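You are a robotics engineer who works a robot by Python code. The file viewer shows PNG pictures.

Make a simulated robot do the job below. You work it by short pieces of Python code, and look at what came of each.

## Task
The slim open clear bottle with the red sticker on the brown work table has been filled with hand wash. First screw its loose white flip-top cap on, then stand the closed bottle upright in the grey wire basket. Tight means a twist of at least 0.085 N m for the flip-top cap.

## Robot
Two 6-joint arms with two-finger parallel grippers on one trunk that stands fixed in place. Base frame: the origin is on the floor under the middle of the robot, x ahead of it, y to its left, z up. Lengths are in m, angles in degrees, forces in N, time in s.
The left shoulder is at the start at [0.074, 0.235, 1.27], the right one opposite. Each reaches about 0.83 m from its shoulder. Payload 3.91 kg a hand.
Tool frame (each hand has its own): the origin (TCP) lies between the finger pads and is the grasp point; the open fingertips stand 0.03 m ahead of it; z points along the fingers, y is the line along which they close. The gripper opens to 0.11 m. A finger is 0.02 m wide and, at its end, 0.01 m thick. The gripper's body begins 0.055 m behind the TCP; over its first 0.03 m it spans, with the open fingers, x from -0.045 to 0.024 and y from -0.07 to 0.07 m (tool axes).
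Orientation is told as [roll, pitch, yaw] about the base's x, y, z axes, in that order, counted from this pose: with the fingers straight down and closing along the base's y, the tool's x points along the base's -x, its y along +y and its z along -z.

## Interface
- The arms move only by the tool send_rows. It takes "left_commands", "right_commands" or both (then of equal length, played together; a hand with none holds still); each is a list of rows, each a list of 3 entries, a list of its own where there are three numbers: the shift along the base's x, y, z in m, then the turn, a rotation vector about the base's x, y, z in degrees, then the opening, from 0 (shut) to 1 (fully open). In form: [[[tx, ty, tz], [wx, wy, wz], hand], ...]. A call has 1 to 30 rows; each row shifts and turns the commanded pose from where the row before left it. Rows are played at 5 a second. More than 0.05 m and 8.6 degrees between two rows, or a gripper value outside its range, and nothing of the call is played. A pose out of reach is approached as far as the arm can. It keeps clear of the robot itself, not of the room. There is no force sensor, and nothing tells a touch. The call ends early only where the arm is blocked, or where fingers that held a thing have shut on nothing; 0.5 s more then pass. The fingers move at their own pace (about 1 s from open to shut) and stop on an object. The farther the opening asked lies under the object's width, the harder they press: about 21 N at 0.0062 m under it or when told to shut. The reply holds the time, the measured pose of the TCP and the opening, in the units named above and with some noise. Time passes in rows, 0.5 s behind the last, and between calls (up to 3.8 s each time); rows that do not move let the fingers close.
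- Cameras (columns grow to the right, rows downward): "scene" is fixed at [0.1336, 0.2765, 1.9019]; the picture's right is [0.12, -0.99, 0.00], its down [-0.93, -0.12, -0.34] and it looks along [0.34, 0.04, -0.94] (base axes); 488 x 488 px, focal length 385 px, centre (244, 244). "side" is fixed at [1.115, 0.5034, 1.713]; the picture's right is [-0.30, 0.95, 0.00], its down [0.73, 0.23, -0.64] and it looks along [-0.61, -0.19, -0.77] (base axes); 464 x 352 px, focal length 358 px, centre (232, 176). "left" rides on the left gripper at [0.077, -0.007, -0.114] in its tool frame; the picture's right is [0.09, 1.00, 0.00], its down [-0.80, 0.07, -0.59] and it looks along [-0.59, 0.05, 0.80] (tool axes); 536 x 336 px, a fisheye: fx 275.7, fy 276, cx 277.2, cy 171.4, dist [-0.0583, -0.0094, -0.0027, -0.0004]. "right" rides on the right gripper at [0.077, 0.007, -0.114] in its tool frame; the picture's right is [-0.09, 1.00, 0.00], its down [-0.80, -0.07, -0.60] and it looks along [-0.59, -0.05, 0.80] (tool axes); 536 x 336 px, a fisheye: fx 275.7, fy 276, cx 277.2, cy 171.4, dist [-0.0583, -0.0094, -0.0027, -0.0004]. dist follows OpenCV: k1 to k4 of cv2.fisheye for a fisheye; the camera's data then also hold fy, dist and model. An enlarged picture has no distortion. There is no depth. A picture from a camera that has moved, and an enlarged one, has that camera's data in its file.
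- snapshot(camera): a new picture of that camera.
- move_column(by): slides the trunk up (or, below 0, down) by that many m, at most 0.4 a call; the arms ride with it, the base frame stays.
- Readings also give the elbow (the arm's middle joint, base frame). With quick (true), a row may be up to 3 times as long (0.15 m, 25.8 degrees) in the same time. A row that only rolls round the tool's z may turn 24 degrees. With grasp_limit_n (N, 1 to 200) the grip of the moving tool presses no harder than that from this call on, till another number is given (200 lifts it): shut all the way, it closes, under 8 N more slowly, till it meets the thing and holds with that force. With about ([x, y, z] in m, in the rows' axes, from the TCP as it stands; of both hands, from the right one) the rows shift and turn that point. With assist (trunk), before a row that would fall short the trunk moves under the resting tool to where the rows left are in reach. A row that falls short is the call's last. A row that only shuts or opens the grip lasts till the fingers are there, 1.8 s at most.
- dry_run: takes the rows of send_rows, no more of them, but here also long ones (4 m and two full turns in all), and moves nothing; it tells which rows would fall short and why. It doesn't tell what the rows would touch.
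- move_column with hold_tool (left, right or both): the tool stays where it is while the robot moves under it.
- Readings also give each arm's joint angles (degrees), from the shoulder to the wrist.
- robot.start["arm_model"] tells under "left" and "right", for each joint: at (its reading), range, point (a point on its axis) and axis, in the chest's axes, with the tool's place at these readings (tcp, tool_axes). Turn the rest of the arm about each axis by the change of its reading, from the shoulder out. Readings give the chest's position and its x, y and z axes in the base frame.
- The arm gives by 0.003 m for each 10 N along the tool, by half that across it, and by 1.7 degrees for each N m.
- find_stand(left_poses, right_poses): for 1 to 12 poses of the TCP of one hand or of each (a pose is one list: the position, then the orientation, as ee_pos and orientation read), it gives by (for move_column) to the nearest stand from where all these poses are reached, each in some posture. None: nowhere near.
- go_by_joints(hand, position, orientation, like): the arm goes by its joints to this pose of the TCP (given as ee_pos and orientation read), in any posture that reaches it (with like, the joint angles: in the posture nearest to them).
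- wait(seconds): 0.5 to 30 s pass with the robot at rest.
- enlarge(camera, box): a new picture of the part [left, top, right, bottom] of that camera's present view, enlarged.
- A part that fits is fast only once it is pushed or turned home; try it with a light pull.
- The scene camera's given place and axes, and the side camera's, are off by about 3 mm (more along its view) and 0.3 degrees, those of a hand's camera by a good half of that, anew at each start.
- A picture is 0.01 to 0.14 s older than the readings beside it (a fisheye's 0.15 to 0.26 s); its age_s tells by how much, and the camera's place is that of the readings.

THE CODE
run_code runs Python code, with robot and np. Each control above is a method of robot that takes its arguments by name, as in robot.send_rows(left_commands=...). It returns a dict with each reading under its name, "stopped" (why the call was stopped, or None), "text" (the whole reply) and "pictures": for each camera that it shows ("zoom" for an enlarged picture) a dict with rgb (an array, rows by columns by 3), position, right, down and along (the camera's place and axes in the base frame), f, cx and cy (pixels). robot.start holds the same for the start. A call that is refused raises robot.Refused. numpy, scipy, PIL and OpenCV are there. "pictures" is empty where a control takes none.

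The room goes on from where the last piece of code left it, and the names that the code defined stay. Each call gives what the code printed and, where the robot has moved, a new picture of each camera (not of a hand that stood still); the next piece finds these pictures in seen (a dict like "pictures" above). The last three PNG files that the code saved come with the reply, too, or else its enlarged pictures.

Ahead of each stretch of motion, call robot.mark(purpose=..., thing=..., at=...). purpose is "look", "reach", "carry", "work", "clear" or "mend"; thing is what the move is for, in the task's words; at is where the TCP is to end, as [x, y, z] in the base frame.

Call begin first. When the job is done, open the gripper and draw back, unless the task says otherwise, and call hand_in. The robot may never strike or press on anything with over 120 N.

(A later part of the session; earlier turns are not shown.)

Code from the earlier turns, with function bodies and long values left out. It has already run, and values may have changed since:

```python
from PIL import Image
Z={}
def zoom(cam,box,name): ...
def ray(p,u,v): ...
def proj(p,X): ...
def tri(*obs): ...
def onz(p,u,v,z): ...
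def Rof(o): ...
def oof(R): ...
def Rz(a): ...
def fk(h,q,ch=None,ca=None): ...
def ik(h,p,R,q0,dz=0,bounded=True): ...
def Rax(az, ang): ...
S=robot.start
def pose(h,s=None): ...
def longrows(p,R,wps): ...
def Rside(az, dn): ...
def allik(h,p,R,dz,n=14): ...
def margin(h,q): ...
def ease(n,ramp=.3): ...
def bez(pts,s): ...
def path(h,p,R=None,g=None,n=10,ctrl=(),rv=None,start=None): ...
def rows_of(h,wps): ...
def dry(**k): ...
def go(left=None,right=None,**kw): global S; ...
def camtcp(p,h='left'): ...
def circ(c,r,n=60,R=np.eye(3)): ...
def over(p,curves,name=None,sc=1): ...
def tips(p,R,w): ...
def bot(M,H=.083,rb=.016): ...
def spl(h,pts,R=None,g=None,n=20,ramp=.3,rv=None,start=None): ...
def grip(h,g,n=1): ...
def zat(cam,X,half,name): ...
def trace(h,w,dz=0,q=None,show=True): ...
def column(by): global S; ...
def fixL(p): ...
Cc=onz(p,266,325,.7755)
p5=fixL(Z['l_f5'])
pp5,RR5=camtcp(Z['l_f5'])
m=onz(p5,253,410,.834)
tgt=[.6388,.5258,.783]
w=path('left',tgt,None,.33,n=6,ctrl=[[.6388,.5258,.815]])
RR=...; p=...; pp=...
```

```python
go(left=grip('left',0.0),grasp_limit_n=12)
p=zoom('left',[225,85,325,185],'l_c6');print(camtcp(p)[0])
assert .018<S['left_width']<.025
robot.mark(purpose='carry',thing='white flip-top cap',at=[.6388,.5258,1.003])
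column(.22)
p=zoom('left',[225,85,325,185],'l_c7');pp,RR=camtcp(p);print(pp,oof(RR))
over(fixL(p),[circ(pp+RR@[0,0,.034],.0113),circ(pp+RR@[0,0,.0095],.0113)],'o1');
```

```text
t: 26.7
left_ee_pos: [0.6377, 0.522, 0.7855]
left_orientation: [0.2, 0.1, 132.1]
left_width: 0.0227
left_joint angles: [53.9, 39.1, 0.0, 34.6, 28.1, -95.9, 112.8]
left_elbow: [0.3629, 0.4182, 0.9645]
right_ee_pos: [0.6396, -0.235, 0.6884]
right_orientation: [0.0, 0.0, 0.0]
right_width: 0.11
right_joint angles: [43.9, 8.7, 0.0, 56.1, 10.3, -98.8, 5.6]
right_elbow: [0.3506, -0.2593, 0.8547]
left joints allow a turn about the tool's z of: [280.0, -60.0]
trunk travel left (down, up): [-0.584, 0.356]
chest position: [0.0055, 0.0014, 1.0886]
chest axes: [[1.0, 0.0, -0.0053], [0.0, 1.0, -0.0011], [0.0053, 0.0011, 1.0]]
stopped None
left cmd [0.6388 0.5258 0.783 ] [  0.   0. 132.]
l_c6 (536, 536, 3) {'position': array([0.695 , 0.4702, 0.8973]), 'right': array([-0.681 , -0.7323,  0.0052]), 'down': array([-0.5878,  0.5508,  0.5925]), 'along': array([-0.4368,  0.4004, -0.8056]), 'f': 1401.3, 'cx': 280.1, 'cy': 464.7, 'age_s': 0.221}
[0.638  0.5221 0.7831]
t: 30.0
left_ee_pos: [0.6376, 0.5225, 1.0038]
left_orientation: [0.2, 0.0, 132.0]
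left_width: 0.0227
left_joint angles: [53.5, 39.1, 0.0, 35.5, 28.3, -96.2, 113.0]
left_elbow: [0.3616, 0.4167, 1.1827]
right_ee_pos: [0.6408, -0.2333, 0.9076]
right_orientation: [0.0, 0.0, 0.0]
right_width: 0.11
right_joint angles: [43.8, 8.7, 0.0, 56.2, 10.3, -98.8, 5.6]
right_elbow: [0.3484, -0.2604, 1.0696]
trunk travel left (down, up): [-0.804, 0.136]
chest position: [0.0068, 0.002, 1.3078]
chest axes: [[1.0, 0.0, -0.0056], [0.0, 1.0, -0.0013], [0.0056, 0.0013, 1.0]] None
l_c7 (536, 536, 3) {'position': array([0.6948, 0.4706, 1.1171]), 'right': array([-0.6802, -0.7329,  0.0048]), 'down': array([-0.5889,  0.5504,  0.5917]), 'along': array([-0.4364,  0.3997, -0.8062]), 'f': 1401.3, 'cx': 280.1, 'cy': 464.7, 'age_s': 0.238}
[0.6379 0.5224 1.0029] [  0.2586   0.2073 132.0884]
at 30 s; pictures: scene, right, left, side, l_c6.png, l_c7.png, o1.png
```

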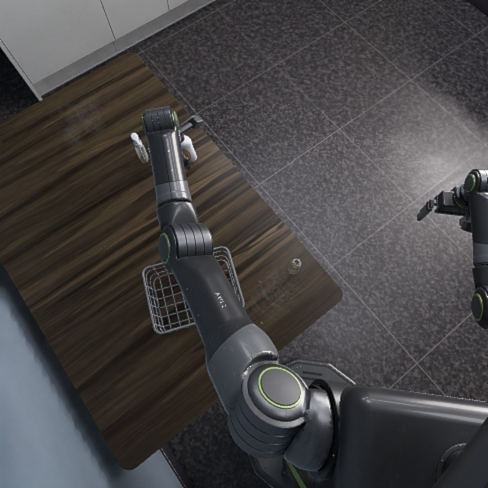

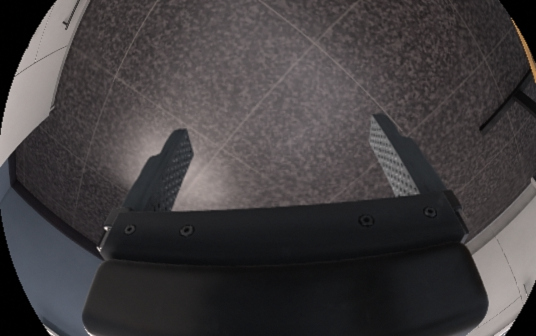

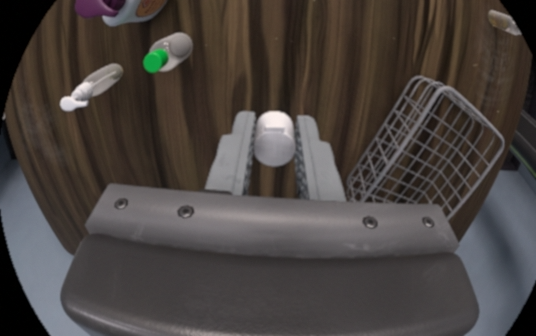

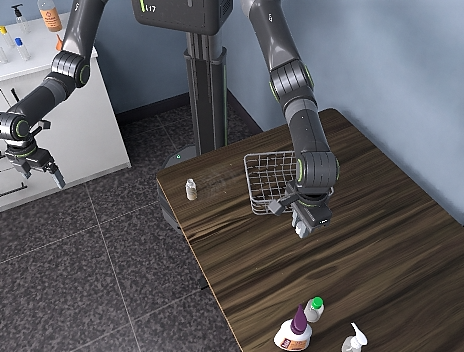

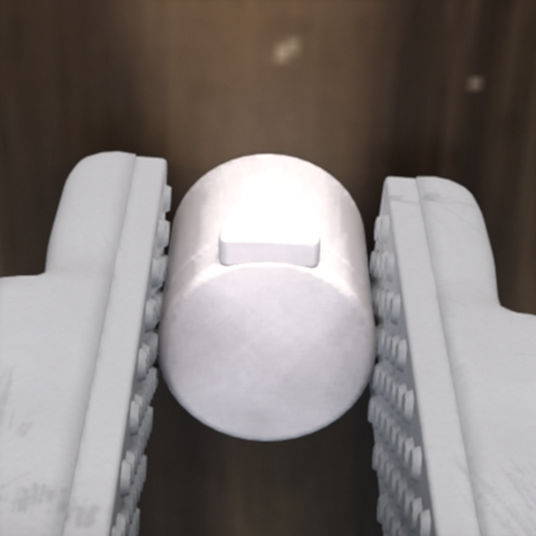

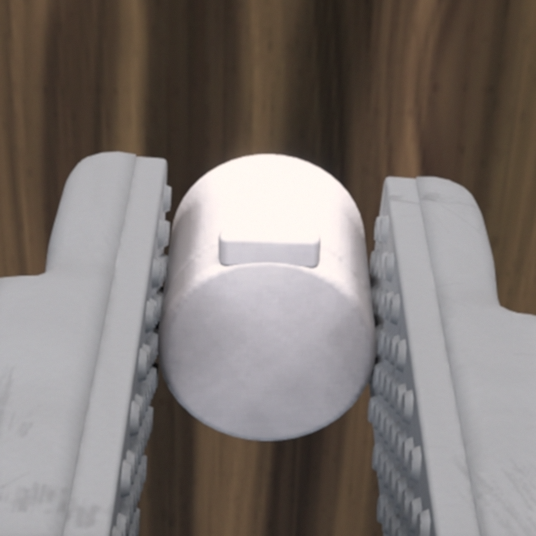

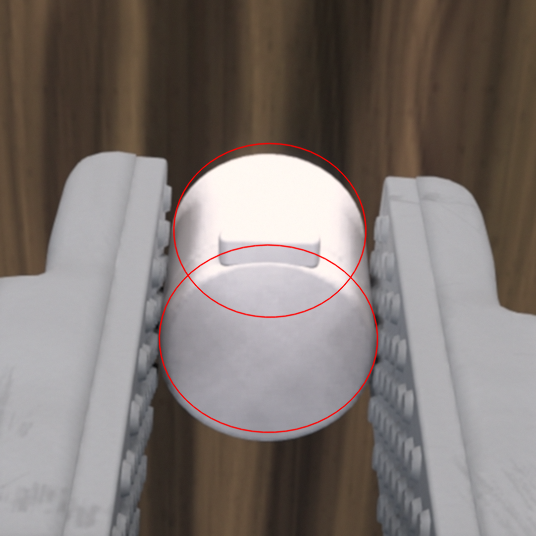

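```python
BW=np.array([.4778,.1605])
RS=Rside(75,15)
GR=np.r_[BW,.789]-RS[:,2]*.015
pre=GR-RS[:,2]*.05
n=22
wr=path('right',pre,RS,.6,n=n,ctrl=[[.50,-.10,.88],pre-RS[:,2]*.07])
wl=spl('left',[[.615,.43,.945],[.545,.275,.897],[*(BW+[.0005,.002]),.882]],Rof([0,0,155]),n=n)
trace('right',wr,.04);trace('left',wl,.04)
dry(left=wl,right=wr)
```

```text
1 [ 0.6387 -0.2324  0.9073] [ 0.  0. -1.] [ 44.   9.   0.  54.  11. -98.   6.] 0.0 [ 0.35 -0.26  1.08]
2 [ 0.6328 -0.2267  0.9061] [ 2.  1. -2.] [ 44.   9.   0.  55.  12. -99.   8.] 0.0 [ 0.35 -0.26  1.08]
3 [ 0.6236 -0.2175  0.9041] [ 4.  3. -5.] [  43.    8.    0.   56.   14. -101.   12.] 0.0 [ 0.34 -0.26  1.07]
4 [ 0.6115 -0.2052  0.9013] [ 6.  6. -9.] [  42.    8.    0.   58.   18. -103.   16.] 0.0 [ 0.34 -0.26  1.07]
5 [ 0.5976 -0.1904  0.8977] [  9.   9. -13.] [  40.    7.    0.   60.   21. -104.   22.] 0.0 [ 0.33 -0.25  1.06]
6 [ 0.5827 -0.1737  0.8934] [ 12.  13. -17.] [  38.    7.    0.   62.   25. -105.   28.] 0.0 [ 0.32 -0.25  1.05]
7 [ 0.5679 -0.1561  0.8887] [ 15.  17. -22.] [  36.    6.    0.   64.   30. -105.   35.] 0.0 [ 0.31 -0.25  1.04]
8 [ 0.5535 -0.1381  0.8836] [ 18.  21. -26.] [  34.    5.    0.   65.   34. -105.   41.] 0.0 [ 0.3  -0.25  1.03]
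9 [ 0.5398 -0.1197  0.8782] [ 20.  26. -30.] [  31.    4.    0.   67.   38. -104.   47.] 0.0 [ 0.29 -0.24  1.02]
10 [ 0.5268 -0.1009  0.8725] [ 22.  30. -34.] [  29.    3.    0.   69.   41. -102.   52.] 0.0 [ 0.27 -0.24  1.01]
11 [ 0.5145 -0.0818  0.8665] [ 23.  35. -38.] [  26.    2.    0.   70.   44. -100.   57.] 0.0 [ 0.26 -0.23  1.  ]
12 [ 0.5029 -0.0622  0.8601] [ 25.  40. -43.] [ 23.   0.   0.  71.  47. -97.  62.] 0.0 [ 0.24 -0.22  1.  ]
13 [ 0.4923 -0.0423  0.8535] [ 26.  45. -47.] [ 21.  -2.   0.  71.  50. -93.  66.] 0.0 [ 0.22 -0.22  0.99]
14 [ 0.4826 -0.022   0.8466] [ 26.  50. -52.] [ 18.  -4.   0.  71.  52. -89.  69.] 0.0 [ 0.21 -0.21  0.98]
15 [ 0.4742 -0.0012  0.8394] [ 26.  55. -58.] [ 16.  -6.   0.  71.  54. -85.  71.] 0.0 [ 0.19 -0.19  0.98]
16 [0.4671 0.02   0.832 ] [ 24.  60. -64.] [ 13.  -8.   0.  69.  56. -80.  73.] 0.0 [ 0.18 -0.18  0.98]
17 [0.462  0.041  0.8248] [ 22.  64. -71.] [ 12. -10.   0.  67.  58. -75.  74.] 0.0 [ 0.17 -0.17  0.98]
18 [0.4591 0.0604 0.8182] [ 18.  68. -79.] [ 11. -12.   0.  65.  61. -70.  75.] 0.0 [ 0.16 -0.16  0.98]
19 [0.4585 0.0769 0.8128] [ 12.  71. -88.] [ 10. -14.   0.  62.  63. -66.  74.] 0.0 [ 0.16 -0.15  0.98]
20 [0.4595 0.0895 0.8088] [  6.  73. -97.] [ 10. -15.   0.  59.  66. -63.  74.] 0.0 [ 0.16 -0.14  0.98]
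21 [0.4609 0.0972 0.8066] [   2.   75. -103.] [ 10. -16.   0.  57.  68. -61.  73.] 0.0 [ 0.16 -0.14  0.98]
22 [0.4616 0.0999 0.8058] [  -0.   75. -105.] [ 10. -16.   0.  57.  68. -60.  73.] 0.0 [ 0.16 -0.14  0.98]
1 [0.6384 0.5235 1.0013] [  0.   0. 132.] [ 55.  38.   0.  31.  27. -93. 112.] 0.0 [0.37 0.41 1.19]
2 [0.6372 0.5166 0.9963] [  0.   0. 133.] [ 54.  38.   0.  33.  27. -94. 114.] 0.0 [0.37 0.41 1.18]
3 [0.635  0.5054 0.9885] [  0.   0. 133.] [ 52.  37.   0.  37.  27. -95. 116.] 0.0 [0.36 0.41 1.17]
4 [0.6318 0.4906 0.9784] [  0.   0. 134.] [ 49.  36.   0.  41.  28. -96. 120.] 0.0 [0.35 0.41 1.15]
5 [0.6273 0.4727 0.9671] [  0.   0. 136.] [ 46.  34.   0.  46.  28. -97. 123.] 0.0 [0.35 0.4  1.14]
6 [0.6218 0.4526 0.9557] [  0.   0. 137.] [ 44.  32.   0.  51.  27. -98. 127.] 0.0 [0.34 0.4  1.12]
7 [0.6154 0.4312 0.9455] [  0.   0. 138.] [  41.   30.    0.   55.   26. -100.  131.] 0.0 [0.33 0.39 1.11]
8 [0.608  0.4095 0.9366] [  0.   0. 139.] [  39.   28.    0.   60.   25. -101.  135.] 0.0 [0.32 0.38 1.09]
9 [0.5996 0.3878 0.9284] [  0.   0. 141.] [  37.   26.    0.   64.   24. -102.  139.] 0.0 [0.31 0.37 1.08]
10 [0.5903 0.3663 0.9209] [  0.   0. 142.] [  35.   24.    0.   68.   23. -103.  142.] 0.0 [0.3  0.36 1.06]
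11 [0.5803 0.3449 0.9141] [  0.   0. 144.] [  33.   21.    0.   72.   21. -105.  145.] 0.0 [0.29 0.35 1.05]
12 [0.5698 0.3235 0.908 ] [  0.   0. 145.] [  31.   18.    0.   75.   19. -106.  148.] 0.0 [0.29 0.33 1.04]
13 [0.5589 0.3021 0.9026] [  0.   0. 146.] [  29.   16.    0.   78.   16. -107.  150.] 0.0 [0.28 0.32 1.03]
14 [0.5479 0.2806 0.898 ] [  0.   0. 148.] [  27.   13.    0.   82.   14. -108.  153.] 0.0 [0.27 0.3  1.02]
15 [0.5366 0.259  0.8942] [  0.   0. 149.] [  26.    9.    0.   84.   11. -109.  154.] 0.0 [0.26 0.28 1.01]
16 [0.5247 0.2378 0.8906] [  0.   0. 150.] [  24.    6.    0.   87.    7. -110.  156.] 0.0 [0.25 0.26 1.  ]
17 [0.5128 0.2174 0.8875] [  0.   0. 151.] [  22.    3.    0.   89.    4. -111.  157.] 0.0 [0.24 0.24 0.99]
18 [0.5016 0.1991 0.8852] [  0.   0. 153.] [  21.   -1.    0.   91.    0. -111.  158.] 0.0 [0.23 0.23 0.99]
19 [0.492  0.1837 0.8836] [  0.   0. 154.] [  19.   -4.    0.   93.   -3. -112.  158.] 0.0 [0.22 0.21 0.99]
20 [0.4846 0.1721 0.8826] [  0.   0. 154.] [  18.   -6.    0.   94.   -5. -112.  159.] 0.0 [0.21 0.19 0.98]
21 [0.4799 0.1649 0.8821] [  0.   0. 155.] [  18.   -7.    0.   95.   -7. -112.  159.] 0.0 [0.2  0.19 0.98]
22 [0.4783 0.1625 0.882 ] [  0.   0. 155.] [  17.   -8.    0.   95.   -7. -112.  159.] 0.0 [0.2  0.18 0.98]
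left_commands max step 0.0246 1.34
right_commands max step 0.0236 7.1
right hand would fall short: row 18, 19, 20, 21 (row 18: the arm would meet the robot's body; short by 0.008 m and 2.0 degrees; the last pose is in reach with the trunk moved by -0.55 m; with assist the robot looks for a place from which the rows are in reach)
at 30 s; pictures: scene, side
```

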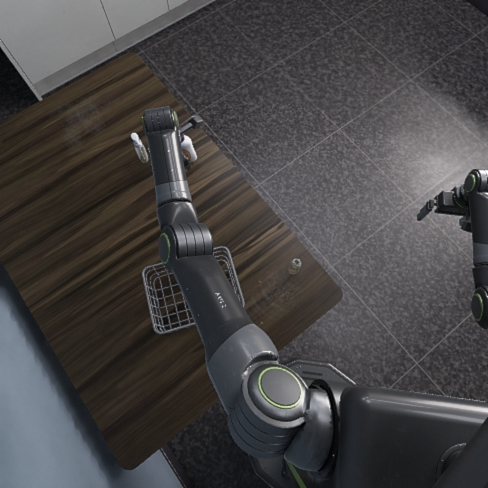

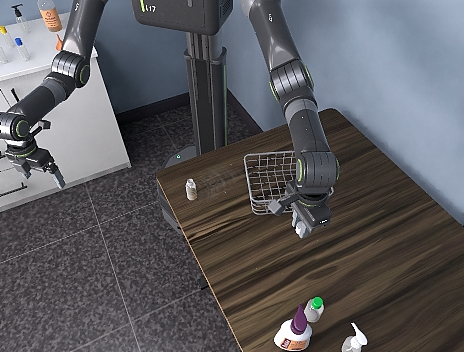

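```python
for dzt in(.04,.02,0):
  for az in(75,82,88,94,100):
    R=Rside(az,15);G=np.r_[BW,.789+(.04-dzt)]-R[:,2]*.015
    q,e=ik('right',G,R,[25,-15,0,50,70,-60,65],.04)
    pr=G-R[:,2]*.045
    w=path('right',pr,R,.6,n=22,ctrl=[[.56,-.10,.88],pr-R[:,2]*.05]);w+=path('right',G,n=5,start=w[-1])
    print(dzt,az,q.round(),round(e),robot.dry_run(right_commands=rows_of('right',w))['text'][:170])
```

```text
0.04 75 [ 18. -18.   0.  41.  74. -53.  65.] 0 right hand would fall short: row 18, 19, 20, 21, 23, 24, 25, 26, 27 (row 18: the arm would meet the robot's body; short by 0.01 m and 3.0 degrees; the last pose is in rea
0.04 82 [ 24. -16.   0.  34.  75. -58.  62.] 0 right hand would fall short: row 19, 20, 21, 23, 24, 25, 26, 27 (row 19: the arm would meet the robot's body; short by 0.013 m and 4.0 degrees; the last pose is in reach 
0.04 88 [ 31. -15.   0.  22.  78. -61.  57.] 0 right hand would fall short: row 21, 23, 24, 25, 26, 27 (row 21: the arm would meet the robot's body; short by 0.008 m and 2.0 degrees; the last pose is in reach with the
0.04 94 [ 41. -14.   0.   7.  83. -63.  49.] 5 right hand would fall short: row 26 (row 26: joint 3 at its end (1 is at the shoulder); short by 0.006 m and 0.0 degrees; the last pose is in reach with the trunk moved b
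0.04 100 [ 42. -14.   0.   7.  79. -66.  51.] 14 right hand would fall short: row 22, 24, 26 (row 22: the arm is stretched; short by 0.005 m and 1.0 degrees; the last pose is in reach with the trunk moved by -0.05 m; wi
0.02 75 [ 15. -19.   0.  50.  68. -55.  72.] 0 right hand would fall short: row 18, 19, 20, 21, 23, 24, 25, 26, 27 (row 18: the arm would meet the robot's body; short by 0.016 m and 5.0 degrees; the last pose is in re
0.02 82 [ 21. -17.   0.  43.  69. -60.  70.] 0 right hand would fall short: row 19, 20, 21, 23, 24, 25, 26, 27 (row 19: the arm would meet the robot's body; short by 0.017 m and 5.0 degrees; the last pose is in reach 
0.02 88 [ 26. -16.   0.  36.  71. -64.  66.] 0 right hand would fall short: row 20, 21, 23, 24, 25, 26, 27 (row 20: the arm would meet the robot's body; short by 0.013 m and 4.0 degrees; the last pose is in reach with
0.02 94 [ 33. -15.   0.  25.  74. -67.  61.] 0 every row is in reach
0.02 100 [ 44. -14.   0.   7.  79. -68.  52.] 4 right hand would fall short: row 26 (row 26: joint 3 at its end (1 is at the shoulder); short by 0.007 m and 0.0 degrees; the last pose is in reach with the trunk moved b
0 75 [ 13. -21.   0.  56.  63. -57.  77.] 0 right hand would fall short: row 18, 19, 20, 21, 23, 24, 25, 26, 27 (row 18: the arm would meet the robot's body; short by 0.02 m and 6.0 degrees; the last pose is in rea
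0 82 [ 18. -19.   0.  51.  65. -62.  75.] 0 right hand would fall short: row 18, 19, 20, 21, 23, 24, 25, 26, 27 (row 18: the arm would meet the robot's body; short by 0.007 m and 2.0 degrees; the last pose is in re
0 88 [ 23. -17.   0.  45.  67. -66.  73.] 0 right hand would fall short: row 19, 20, 21, 23, 24, 25, 26, 27 (row 19: the arm would meet the robot's body; short by 0.009 m and 3.0 degrees; the last pose is in reach 
0 94 [ 29. -16.   0.  37.  69. -70.  69.] 0 right hand would fall short: row 23, 24, 25, 26, 27 (row 23: the arm would meet the robot's body; short by 0.006 m and 0.0 degrees; the last pose is in reach with the tru
0 100 [ 36. -14.   0.  25.  72. -72.  63.] 0 every row is in reach
at 30 s; pictures: scene, side
```

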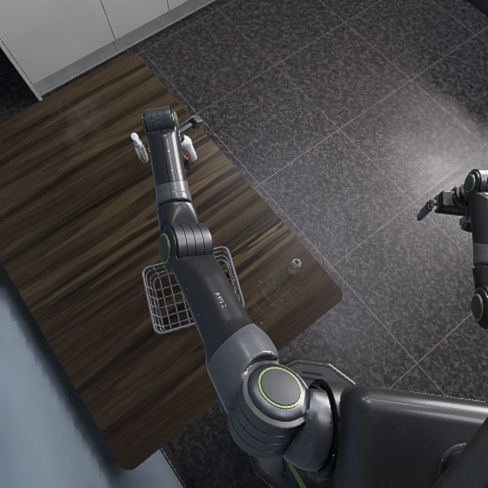

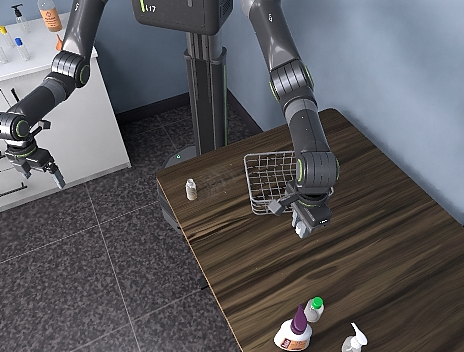

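```python
for dn in(15,17,19):
  for az in(90,92,94,96):
    R=Rside(az,dn);G=np.r_[BW,.792]-R[:,2]*.018
    q,e=ik('right',G,R,[25,-15,0,50,70,-60,65],.04)
    pr=G-R[:,2]*.045
    w=path('right',pr,R,.6,n=22,ctrl=[[.56,-.10,.88],pr-R[:,2]*.05]);w+=path('right',G,n=5,start=w[-1])
    print(dn,az,q.round(),round(e),robot.dry_run(right_commands=rows_of('right',w))['text'][:130])
pp,RR=pose('left')
zat('side',pp+RR@[.03,0,-.08],45,'si_cam');zat('scene',pp+RR@[.04,0,-.11],35,'sc_cam')
for k in('si_cam','sc_cam'):
    c=pp+RR@[.077,-.007,-.114]
    over(Z[k],[circ(c,.002),np.array([c,c+[0,0,.03]])]+tips(pp,RR,.0227),k,2)
```

```text
15 90 [ 33. -14.   0.  22.  78. -63.  57.] 0 right hand would fall short: row 24, 25, 26, 27 (row 24: the arm would meet the robot's body; short by 0.004 m and 0.0 degrees; an
15 92 [ 37. -14.   0.  14.  81. -64.  53.] 0 every row is in reach
15 94 [ 41. -14.   0.   7.  83. -64.  49.] 2 every row is in reach
15 96 [ 41. -14.   0.   7.  81. -65.  50.] 6 right hand would fall short: row 26 (row 26: the arm is stretched; short by 0.008 m and 0.0 degrees; the last pose is in reach wit
17 90 [ 30. -15.   0.  27.  73. -63.  62.] 0 right hand would fall short: row 21, 23, 24, 25, 26, 27 (row 21: the arm would meet the robot's body; short by 0.006 m and 2.0 deg
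17 92 [ 33. -15.   0.  22.  75. -64.  59.] 0 every row is in reach
17 94 [ 38. -14.   0.  14.  77. -64.  55.] 0 every row is in reach
17 96 [ 42. -14.   0.   7.  80. -64.  51.] 2 every row is in reach
19 90 [ 29. -15.   0.  31.  69. -63.  66.] 0 right hand would fall short: row 20, 21, 23, 24, 25, 26, 27 (row 20: the arm would meet the robot's body; short by 0.008 m and 2.0
19 92 [ 31. -15.   0.  27.  70. -64.  64.] 0 right hand would fall short: row 23, 24, 25, 26, 27 (row 23: the arm would meet the robot's body; short by 0.006 m and 0.0 degrees
19 94 [ 34. -15.   0.  22.  72. -64.  61.] 0 every row is in reach
19 96 [ 39. -14.   0.  14.  75. -65.  57.] 0 every row is in reach
at 30 s; pictures: scene, side, si_cam.png, sc_cam.png
```

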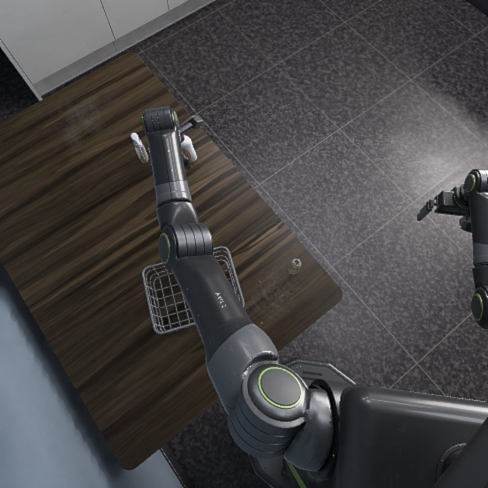

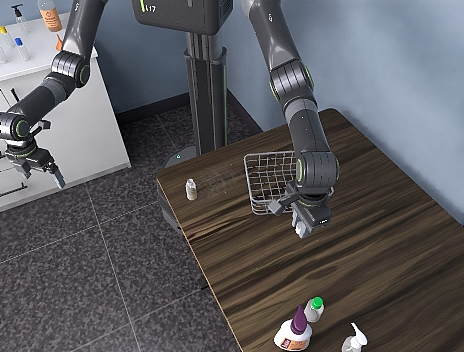

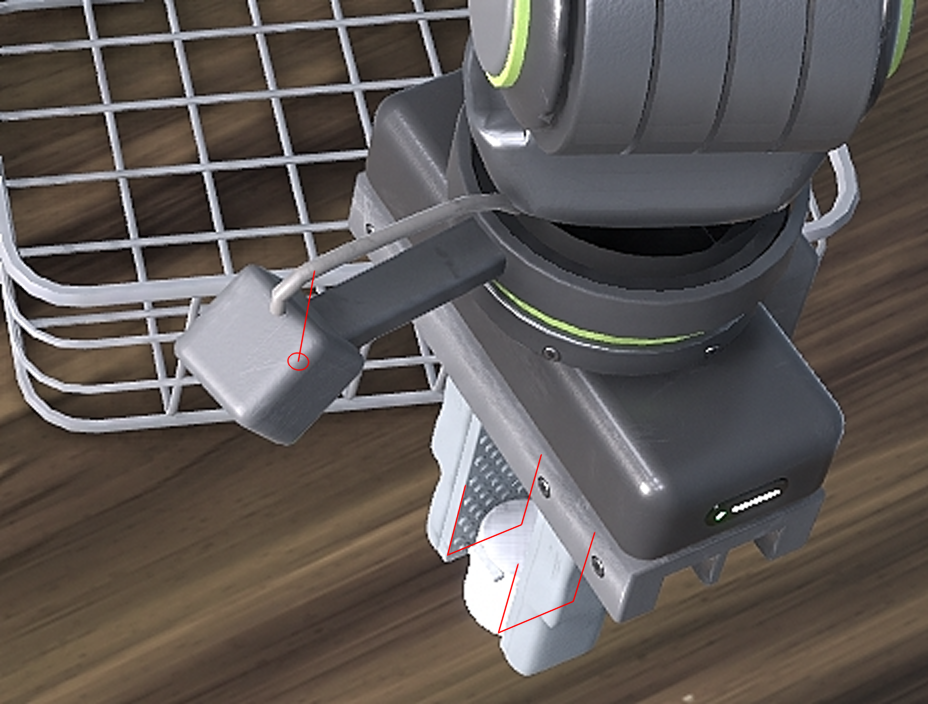

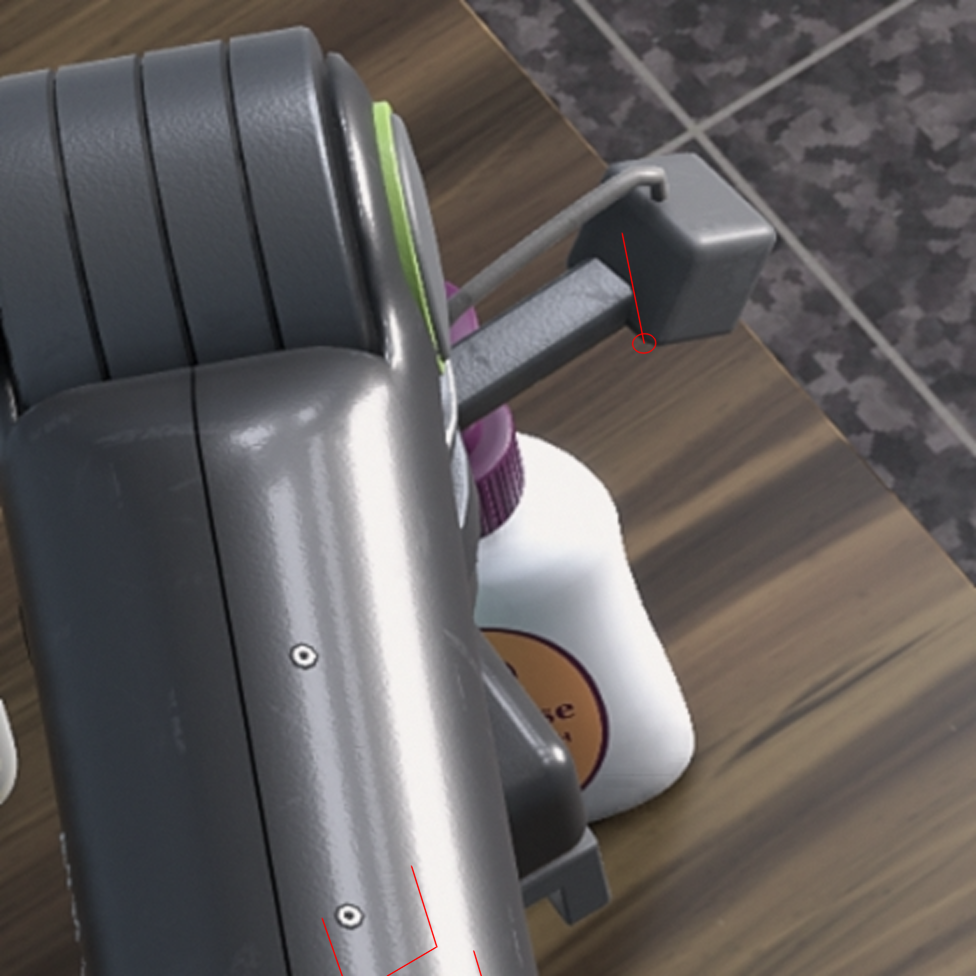

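```python
RS=Rside(92.5,17)
GR=np.r_[BW,.792]-RS[:,2]*.018
pre=GR-RS[:,2]*.045
n=20
wr=path('right',pre,RS,.6,n=n,ctrl=[[.56,-.10,.88],pre-RS[:,2]*.05])
wl=spl('left',[[.615,.43,.945],[.545,.275,.897],[*(BW+[.0005,.002]),.882]],Rof([0,0,155]),n=n)
dry(left=wl,right=wr)
a=wr+[(GR,RS,.6)]+[(GR,RS,.29)]*7
b=wl+[wl[-1]]*2+[(np.r_[BW,.852],Rof([0,0,y]),.2) for y in(155,90,30,-30,-90,-160)]
dry(left=b,right=a)
```

```text
left_commands max step 0.0271 1.47
right_commands max step 0.0246 6.96
every row is in reach
left_commands max step 0.0301 70.0
right_commands max step 0.045 6.96
every row is in reach
at 30 s; pictures: scene, side
```

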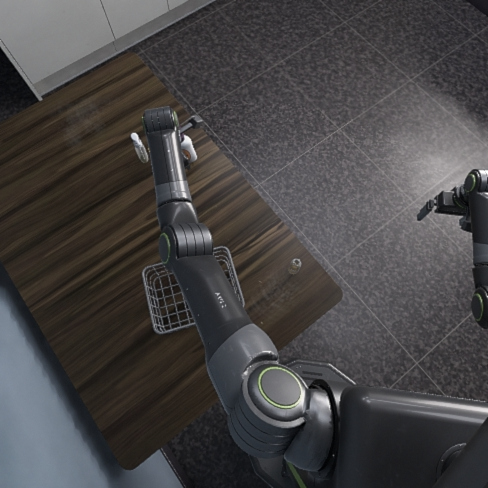

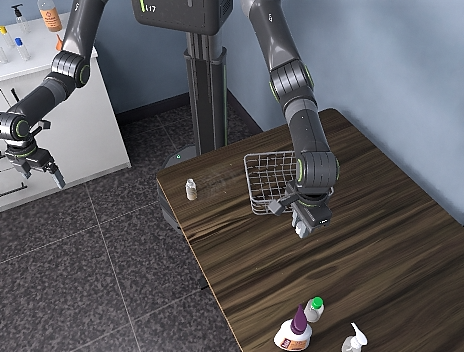

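```python
robot.mark(purpose='carry',thing='white flip-top cap',at=[*map(float,wl[-1][0])])
go(left=wl,right=wr)
p=zoom('right',[170,20,390,220],'r_1');pp,RR=camtcp(p,'right');print(pp,oof(RR))
over(p,tips(pp,RR,S['right_width'])+bot(np.r_[BW,.834]),'o1',2)
zat('side',[*BW,.83],35,'si_w2')
p=zoom('left',[225,75,325,175],'l_c8');print(camtcp(p)[0])
```

```text
t: 35.2
left_ee_pos: [0.4765, 0.159, 0.8842]
left_orientation: [0.1, 0.0, 154.9]
left_width: 0.0227
left_joint angles: [17.1, -8.4, 0.0, 96.3, -8.0, -112.6, 158.3]
left_elbow: [0.1995, 0.1811, 0.9827]
right_ee_pos: [0.4785, 0.099, 0.8102]
right_orientation: [0.7, 72.9, -86.7]
right_width: 0.067
right_joint angles: [24.7, -12.0, 0.0, 41.8, 68.0, -72.1, 69.7]
right_elbow: [0.2345, -0.1517, 1.0028]
left joints allow a turn about the tool's z of: [330.0, -10.0]
right joints allow a turn about the tool's z of: [100.0, -240.0]
trunk travel left (down, up): [-0.804, 0.136]
chest position: [0.0046, 0.0014, 1.3084]
chest axes: [[1.0, 0.0, -0.0037], [0.0, 1.0, -0.0004], [0.0037, 0.0004, 1.0]]
stopped None
left cmd [0.4783 0.1625 0.882 ] [  0.   0. 155.]
right cmd [0.4804 0.1003 0.8104] [  0.   73.  -87.5]
r_1 (536, 536, 3) {'position': array([0.4889, 0.0119, 0.9173]), 'right': array([ 0.9965,  0.0232, -0.0805]), 'down': array([-0.0287, -0.808 , -0.5884]), 'along': array([-0.0787,  0.5886, -0.8045]), 'f': 540.4, 'cx': 259.8, 'cy': 401.1, 'age_s': 0.182}
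[0.478  0.0974 0.8099] [  0.6836  72.7012 -86.5081]
l_c8 (536, 536, 3) {'position': array([0.5506, 0.1328, 0.997 ]), 'right': array([-0.3425, -0.9395,  0.0029]), 'down': array([-0.7549,  0.2771,  0.5945]), 'along': array([-0.5592,  0.2015, -0.8042]), 'f': 1386.3, 'cx': 280.0, 'cy': 516.9, 'age_s': 0.238}
[0.4778 0.1588 0.883 ]
at 35 s; pictures: scene, right, left, side, o1.png, si_w2.png, l_c8.png
```

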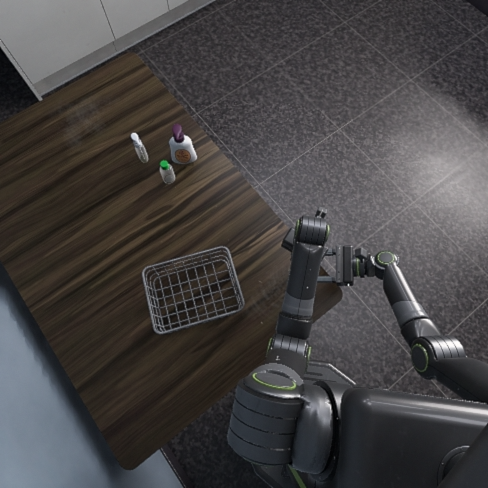

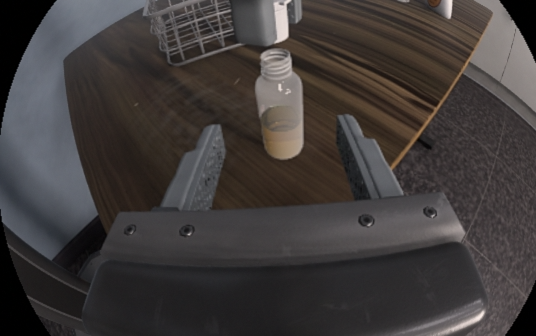

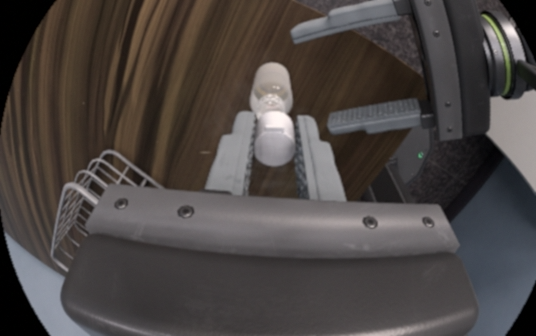

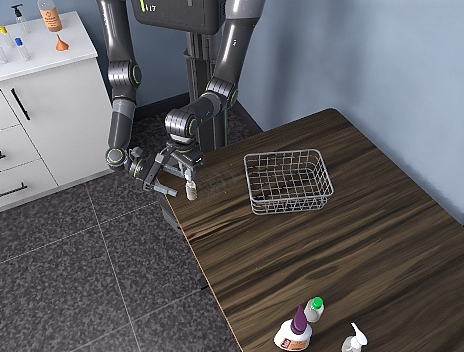

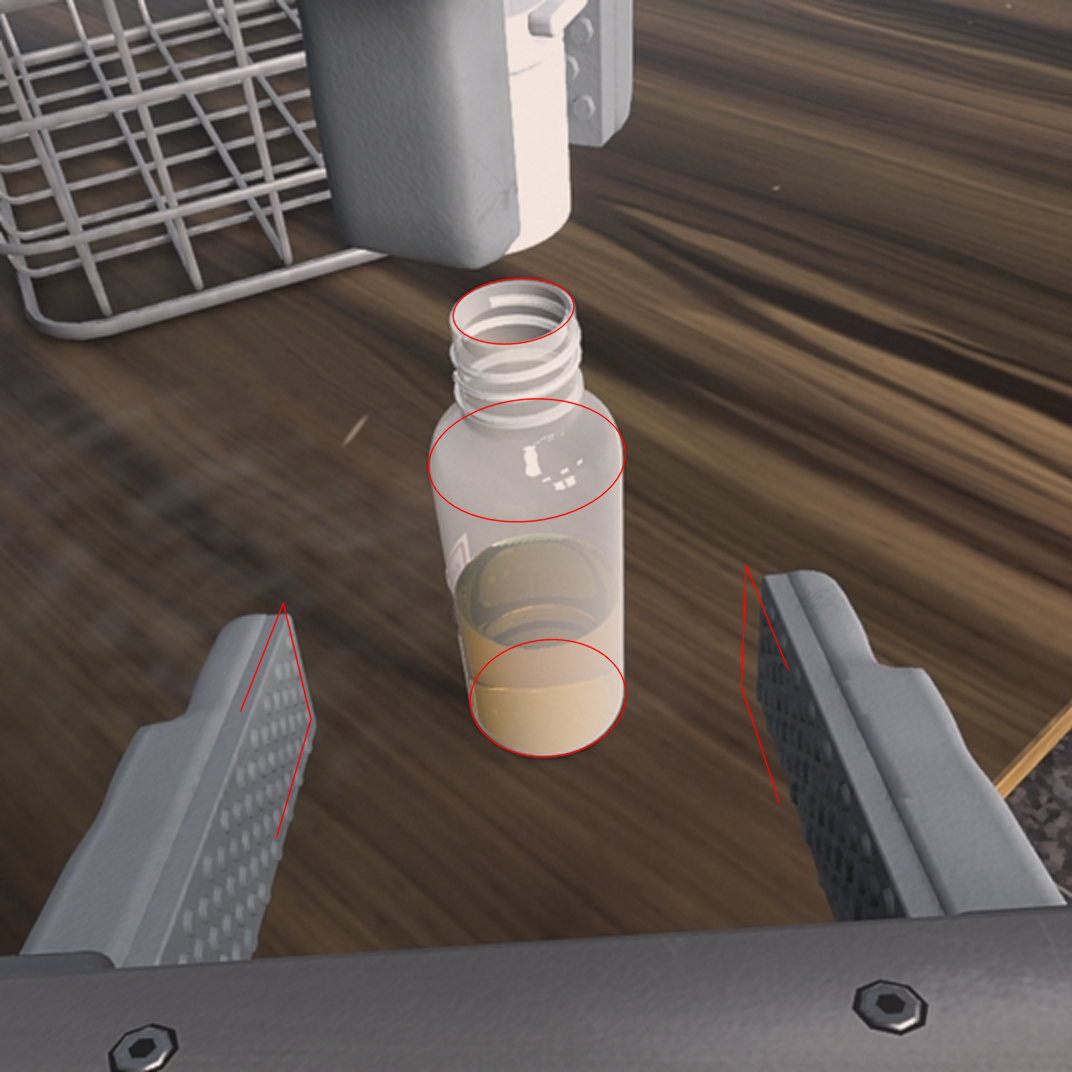

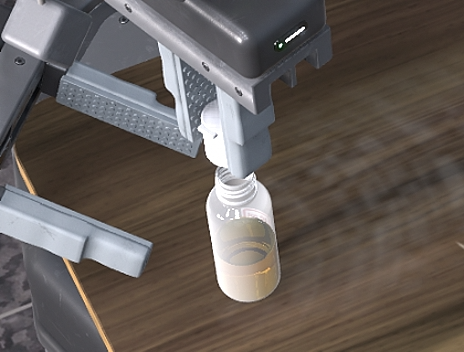

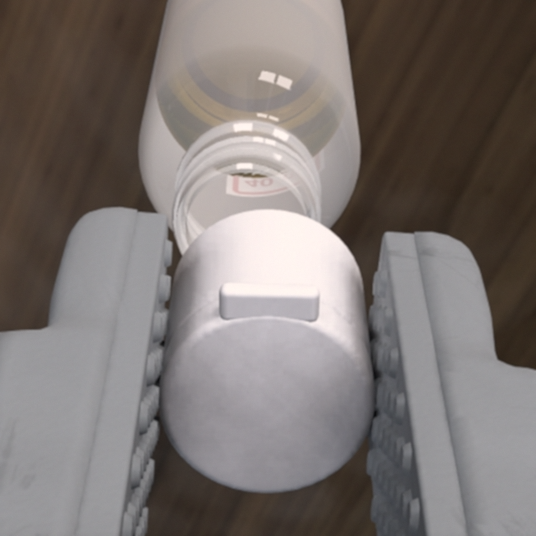

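```python
def fixR(p):
    q=dict(p);q['position']=np.array(p['position'])-.0018*np.array(p['right'])-.0016*np.array(p['down']);return q
G2=np.array([.4791,.1455,GR[2]])
w=path('right',G2,None,.42,n=6)
if dry(right=w).startswith('every'):
    robot.mark(purpose='reach',thing='slim open clear bottle with the red sticker',at=[*map(float,G2)])
    go(right=w)
    p=zoom('right',[190,10,370,190],'r_2');pp,RR=camtcp(p,'right');print(pp,oof(RR))
    b=pp+RR[:,2]*.02;print(b)
    over(fixR(p),tips(pp,RR,S['right_width'])+bot(np.r_[b[:2],.835]),'o1',2)
```

```text
right_commands max step 0.0099 0.0
every row is in reach
t: 37.3
left_ee_pos: [0.4765, 0.1592, 0.8842]
left_orientation: [0.1, 0.0, 154.9]
left_width: 0.0227
left_joint angles: [17.1, -8.4, 0.0, 96.4, -8.0, -112.7, 158.3]
left_elbow: [0.1995, 0.1811, 0.9827]
right_ee_pos: [0.4776, 0.1451, 0.7972]
right_orientation: [-0.5, 73.0, -87.7]
right_width: 0.048
right_joint angles: [32.1, -14.9, 0.0, 25.1, 72.6, -64.8, 61.3]
right_elbow: [0.2716, -0.1285, 1.0273]
right joints allow a turn about the tool's z of: [110.0, -230.0]
trunk travel left (down, up): [-0.804, 0.136]
chest position: [0.0047, 0.0016, 1.3084]
chest axes: [[1.0, 0.0, -0.0038], [0.0, 1.0, -0.0006], [0.0038, 0.0006, 1.0]]
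stopped None
right cmd [0.4791 0.1455 0.7973] [  0.   73.  -87.5]
r_2 (536, 536, 3) {'position': array([0.4882, 0.0577, 0.9054]), 'right': array([ 0.996 ,  0.0203, -0.0872]), 'down': array([-0.0354, -0.8054, -0.5917]), 'along': array([-0.0822,  0.5924, -0.8015]), 'f': 665.2, 'cx': 258.4, 'cy': 485.3, 'age_s': 0.182}
[0.4769 0.1437 0.7984] [ -0.5958  72.9671 -87.9198]
[0.476  0.1628 0.7925]
at 37 s; pictures: scene, right, side, r_2.png, o1.png
```

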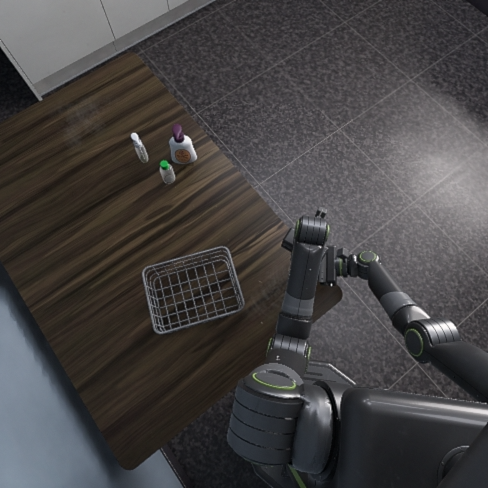

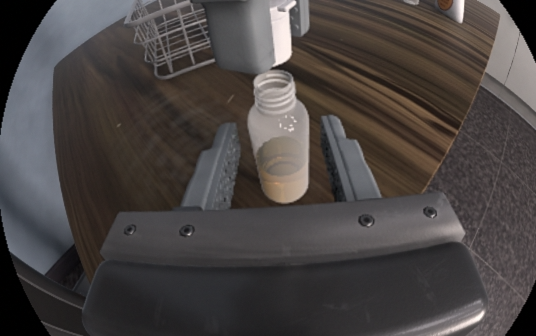

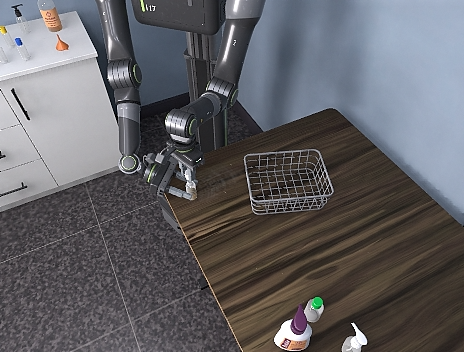

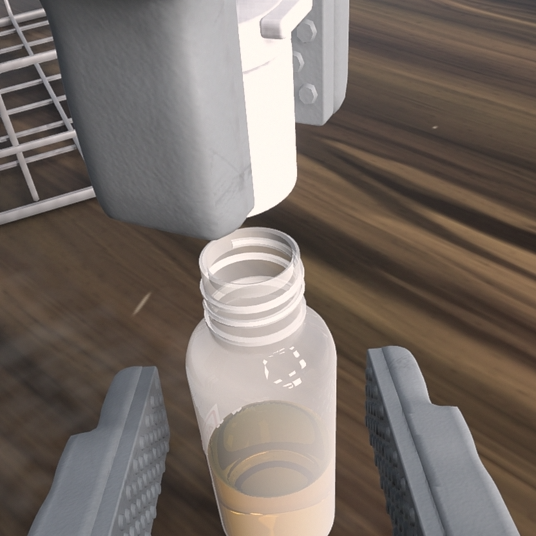

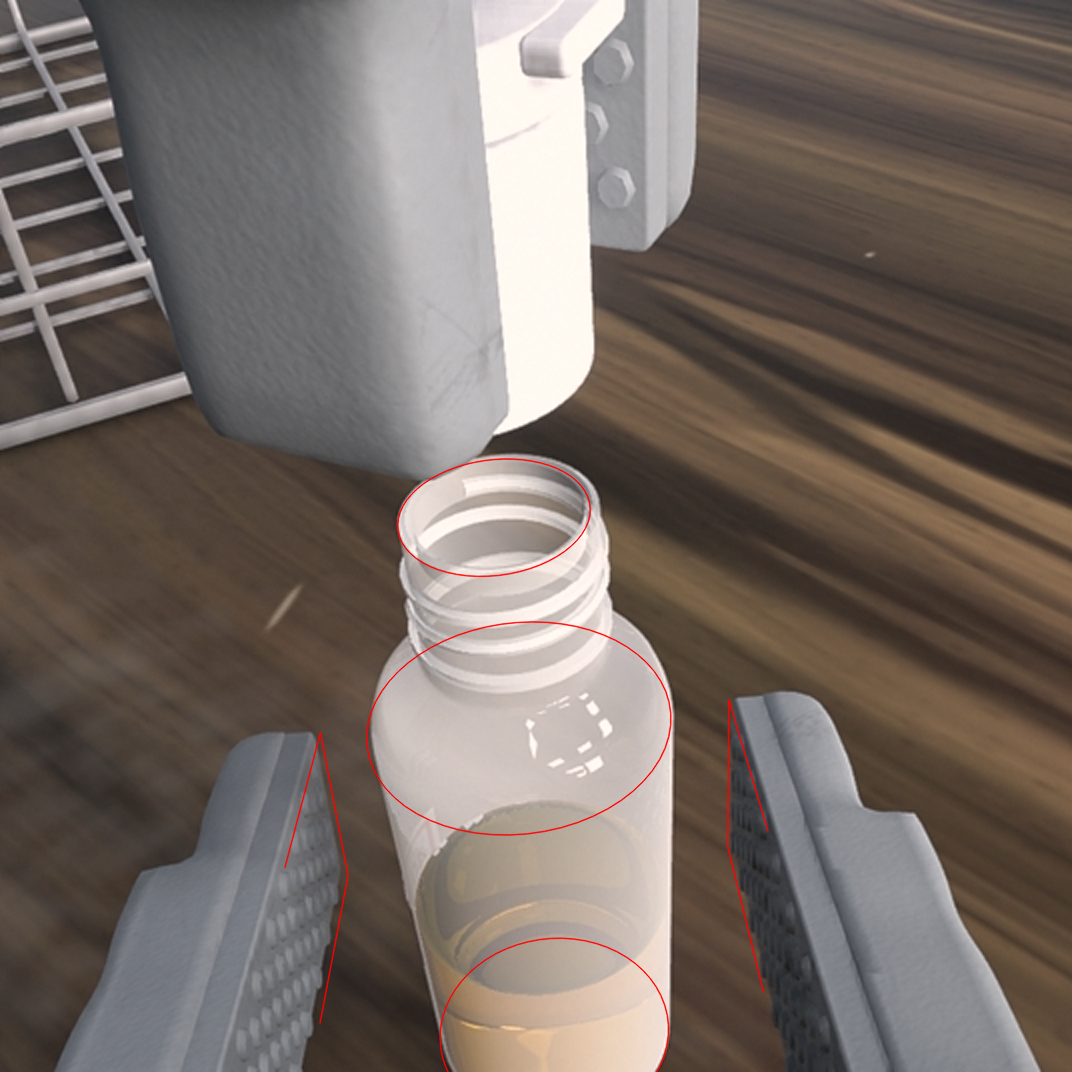

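```python
go(right=grip('right',0.0),grasp_limit_n=20)
zoom('right',[225,20,325,120],'r_3');zoom('left',[225,60,325,160],'l_c9');zat('side',[*BW,.84],20,'si_w3')
print(camtcp(Z['r_3'],'right')[0],camtcp(Z['l_c9'])[0])
```

```text
t: 38.3
left_ee_pos: [0.4765, 0.1593, 0.8843]
left_orientation: [0.1, 0.0, 154.9]
left_width: 0.0227
left_joint angles: [17.1, -8.4, 0.0, 96.4, -8.0, -112.7, 158.3]
left_elbow: [0.1995, 0.1811, 0.9827]
right_ee_pos: [0.4771, 0.144, 0.799]
right_orientation: [0.2, 73.0, -87.4]
right_width: 0.0299
right_joint angles: [31.3, -15.1, 0.0, 26.7, 71.9, -64.7, 62.1]
right_elbow: [0.2636, -0.1287, 1.0237]
right joints allow a turn about the tool's z of: [110.0, -230.0]
trunk travel left (down, up): [-0.804, 0.136]
chest position: [0.0047, 0.0016, 1.3084]
chest axes: [[1.0, 0.0, -0.0037], [0.0, 1.0, -0.0006], [0.0037, 0.0006, 1.0]]
stopped None
right cmd [0.4791 0.1455 0.7973] [  0.   73.  -87.5]
r_3 (536, 536, 3) {'position': array([0.4869, 0.0584, 0.9057]), 'right': array([ 0.9963,  0.0154, -0.0843]), 'down': array([-0.0375, -0.8062, -0.5905]), 'along': array([-0.0771,  0.5914, -0.8026]), 'f': 1195.1, 'cx': 279.2, 'cy': 761.3, 'age_s': 0.185}
l_c9 (536, 536, 3) {'position': array([0.5506, 0.1331, 0.9971]), 'right': array([-0.3425, -0.9396,  0.0025]), 'down': array([-0.7552,  0.2769,  0.5943]), 'along': array([-0.559 ,  0.2016, -0.8043]), 'f': 1348.6, 'cx': 279.6, 'cy': 591.4, 'age_s': 0.241}
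[0.4763 0.1443 0.7985] [0.4778 0.1591 0.8831]
at 38 s; pictures: scene, right, side, r_3.png, l_c9.png, si_w3.png
```

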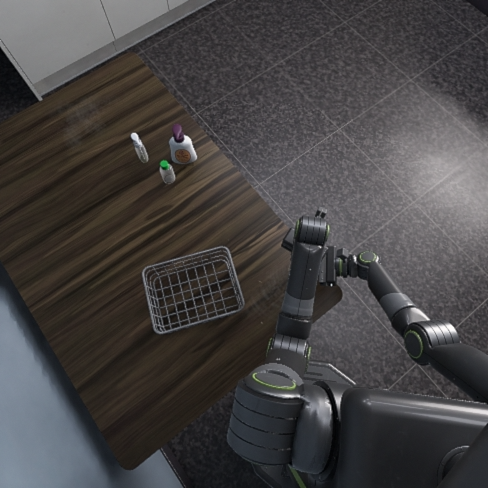

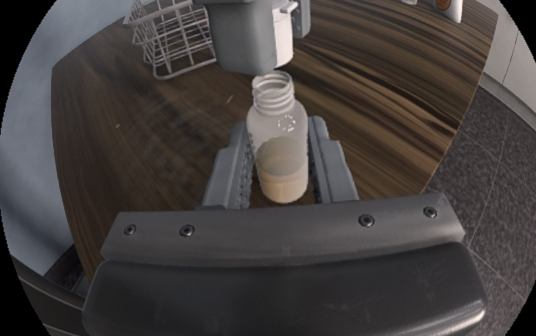

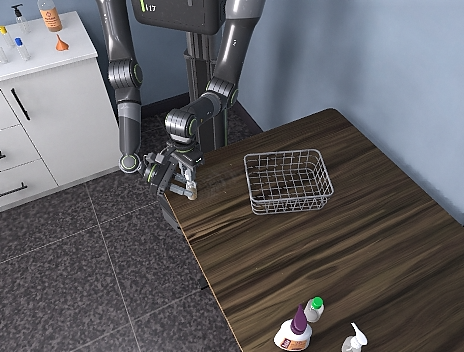

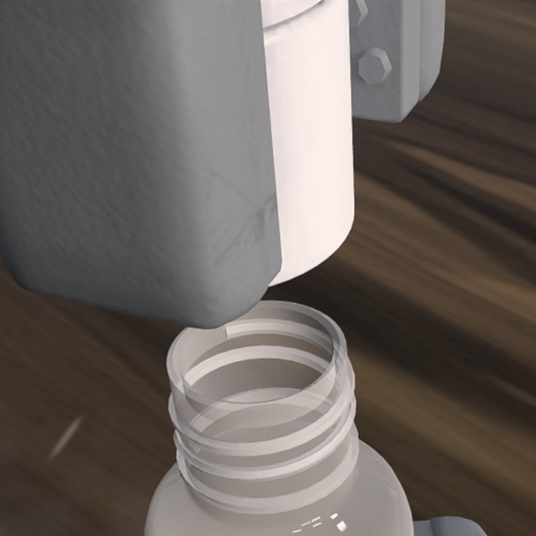

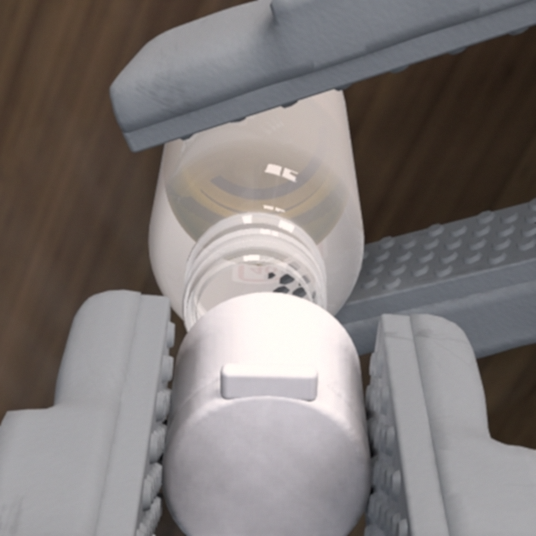

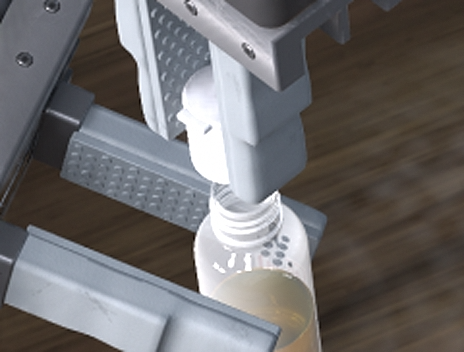

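```python
pl=fixL(Z['l_c9']);pr=fixR(Z['r_3'])
def azi(p,u,v):
    o,d=ray(p,u,v);return np.arctan2(d[1],d[0])
# left camera: bearings of silhouettes
am=(azi(pl,184,297)+azi(pl,328,300))/2; ab=(azi(pl,148,238)+azi(pl,365,240))/2
ac=(azi(pl,165,475)+azi(pl,371,480))/2
print(np.degrees([am,ab,ac]),'lateral mm',(ac-am)*77.5,(ac-ab)*77.5)
dl=azi(pl,148,238)-azi(pl,365,240);print('dist bottle',.016/np.sin(abs(dl)/2),'cap',.0114/np.sin(abs(azi(pl,165,475)-azi(pl,371,480))/2))
# right camera
m=onz(pr,257,352,.835);D=np.linalg.norm((m-pr['position'])[:2]);print(m,D)
am=(azi(pr,167,366)+azi(pr,347,345))/2;print('mouth r',D*np.sin(abs(azi(pr,167,366)-azi(pr,347,345))/2))
for uv in((354,215),(352,120),(349,20)):
    ac=azi(pr,*uv)+np.arcsin(.0114/D);print(np.degrees([am,ac]),'lateral mm',(ac-am)*D*1000)
pp,RR=camtcp(Z['l_c9'])
m=onz(pl,256,312,.834);print(m,pp)
a=over(pl,[circ(m,.009),circ(m-[0,0,.025],.016),circ(pp+RR@[-.0005,0,.033],.0114),circ(pp+RR@[-.0005,0,.0085],.0114)])
m=onz(pr,257,352,.835)
b=over(pr,[circ(m,.009),circ(m+[-.001,-.001,.016],.0114)])
Image.fromarray(np.hstack([a,b])).save('o1.png')
```

```text
[157.9236 157.8546 159.2627] lateral mm 1.8112792531303157 1.9045920015430395
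dist bottle 0.07811565498577626 cap 0.07937013200975489
[0.4752 0.1636 0.835 ] 0.10445332312479721
mouth r 0.009078616446709629
[95.4794 96.1227] lateral mm 1.172770264108724
[95.4794 96.0582] lateral mm 1.0552006919105787
[95.4794 96.0376] lateral mm 1.0176580609306318
[0.479  0.1606 0.834 ] [0.4778 0.1591 0.8831]
at 38 s; pictures: o1.png
```

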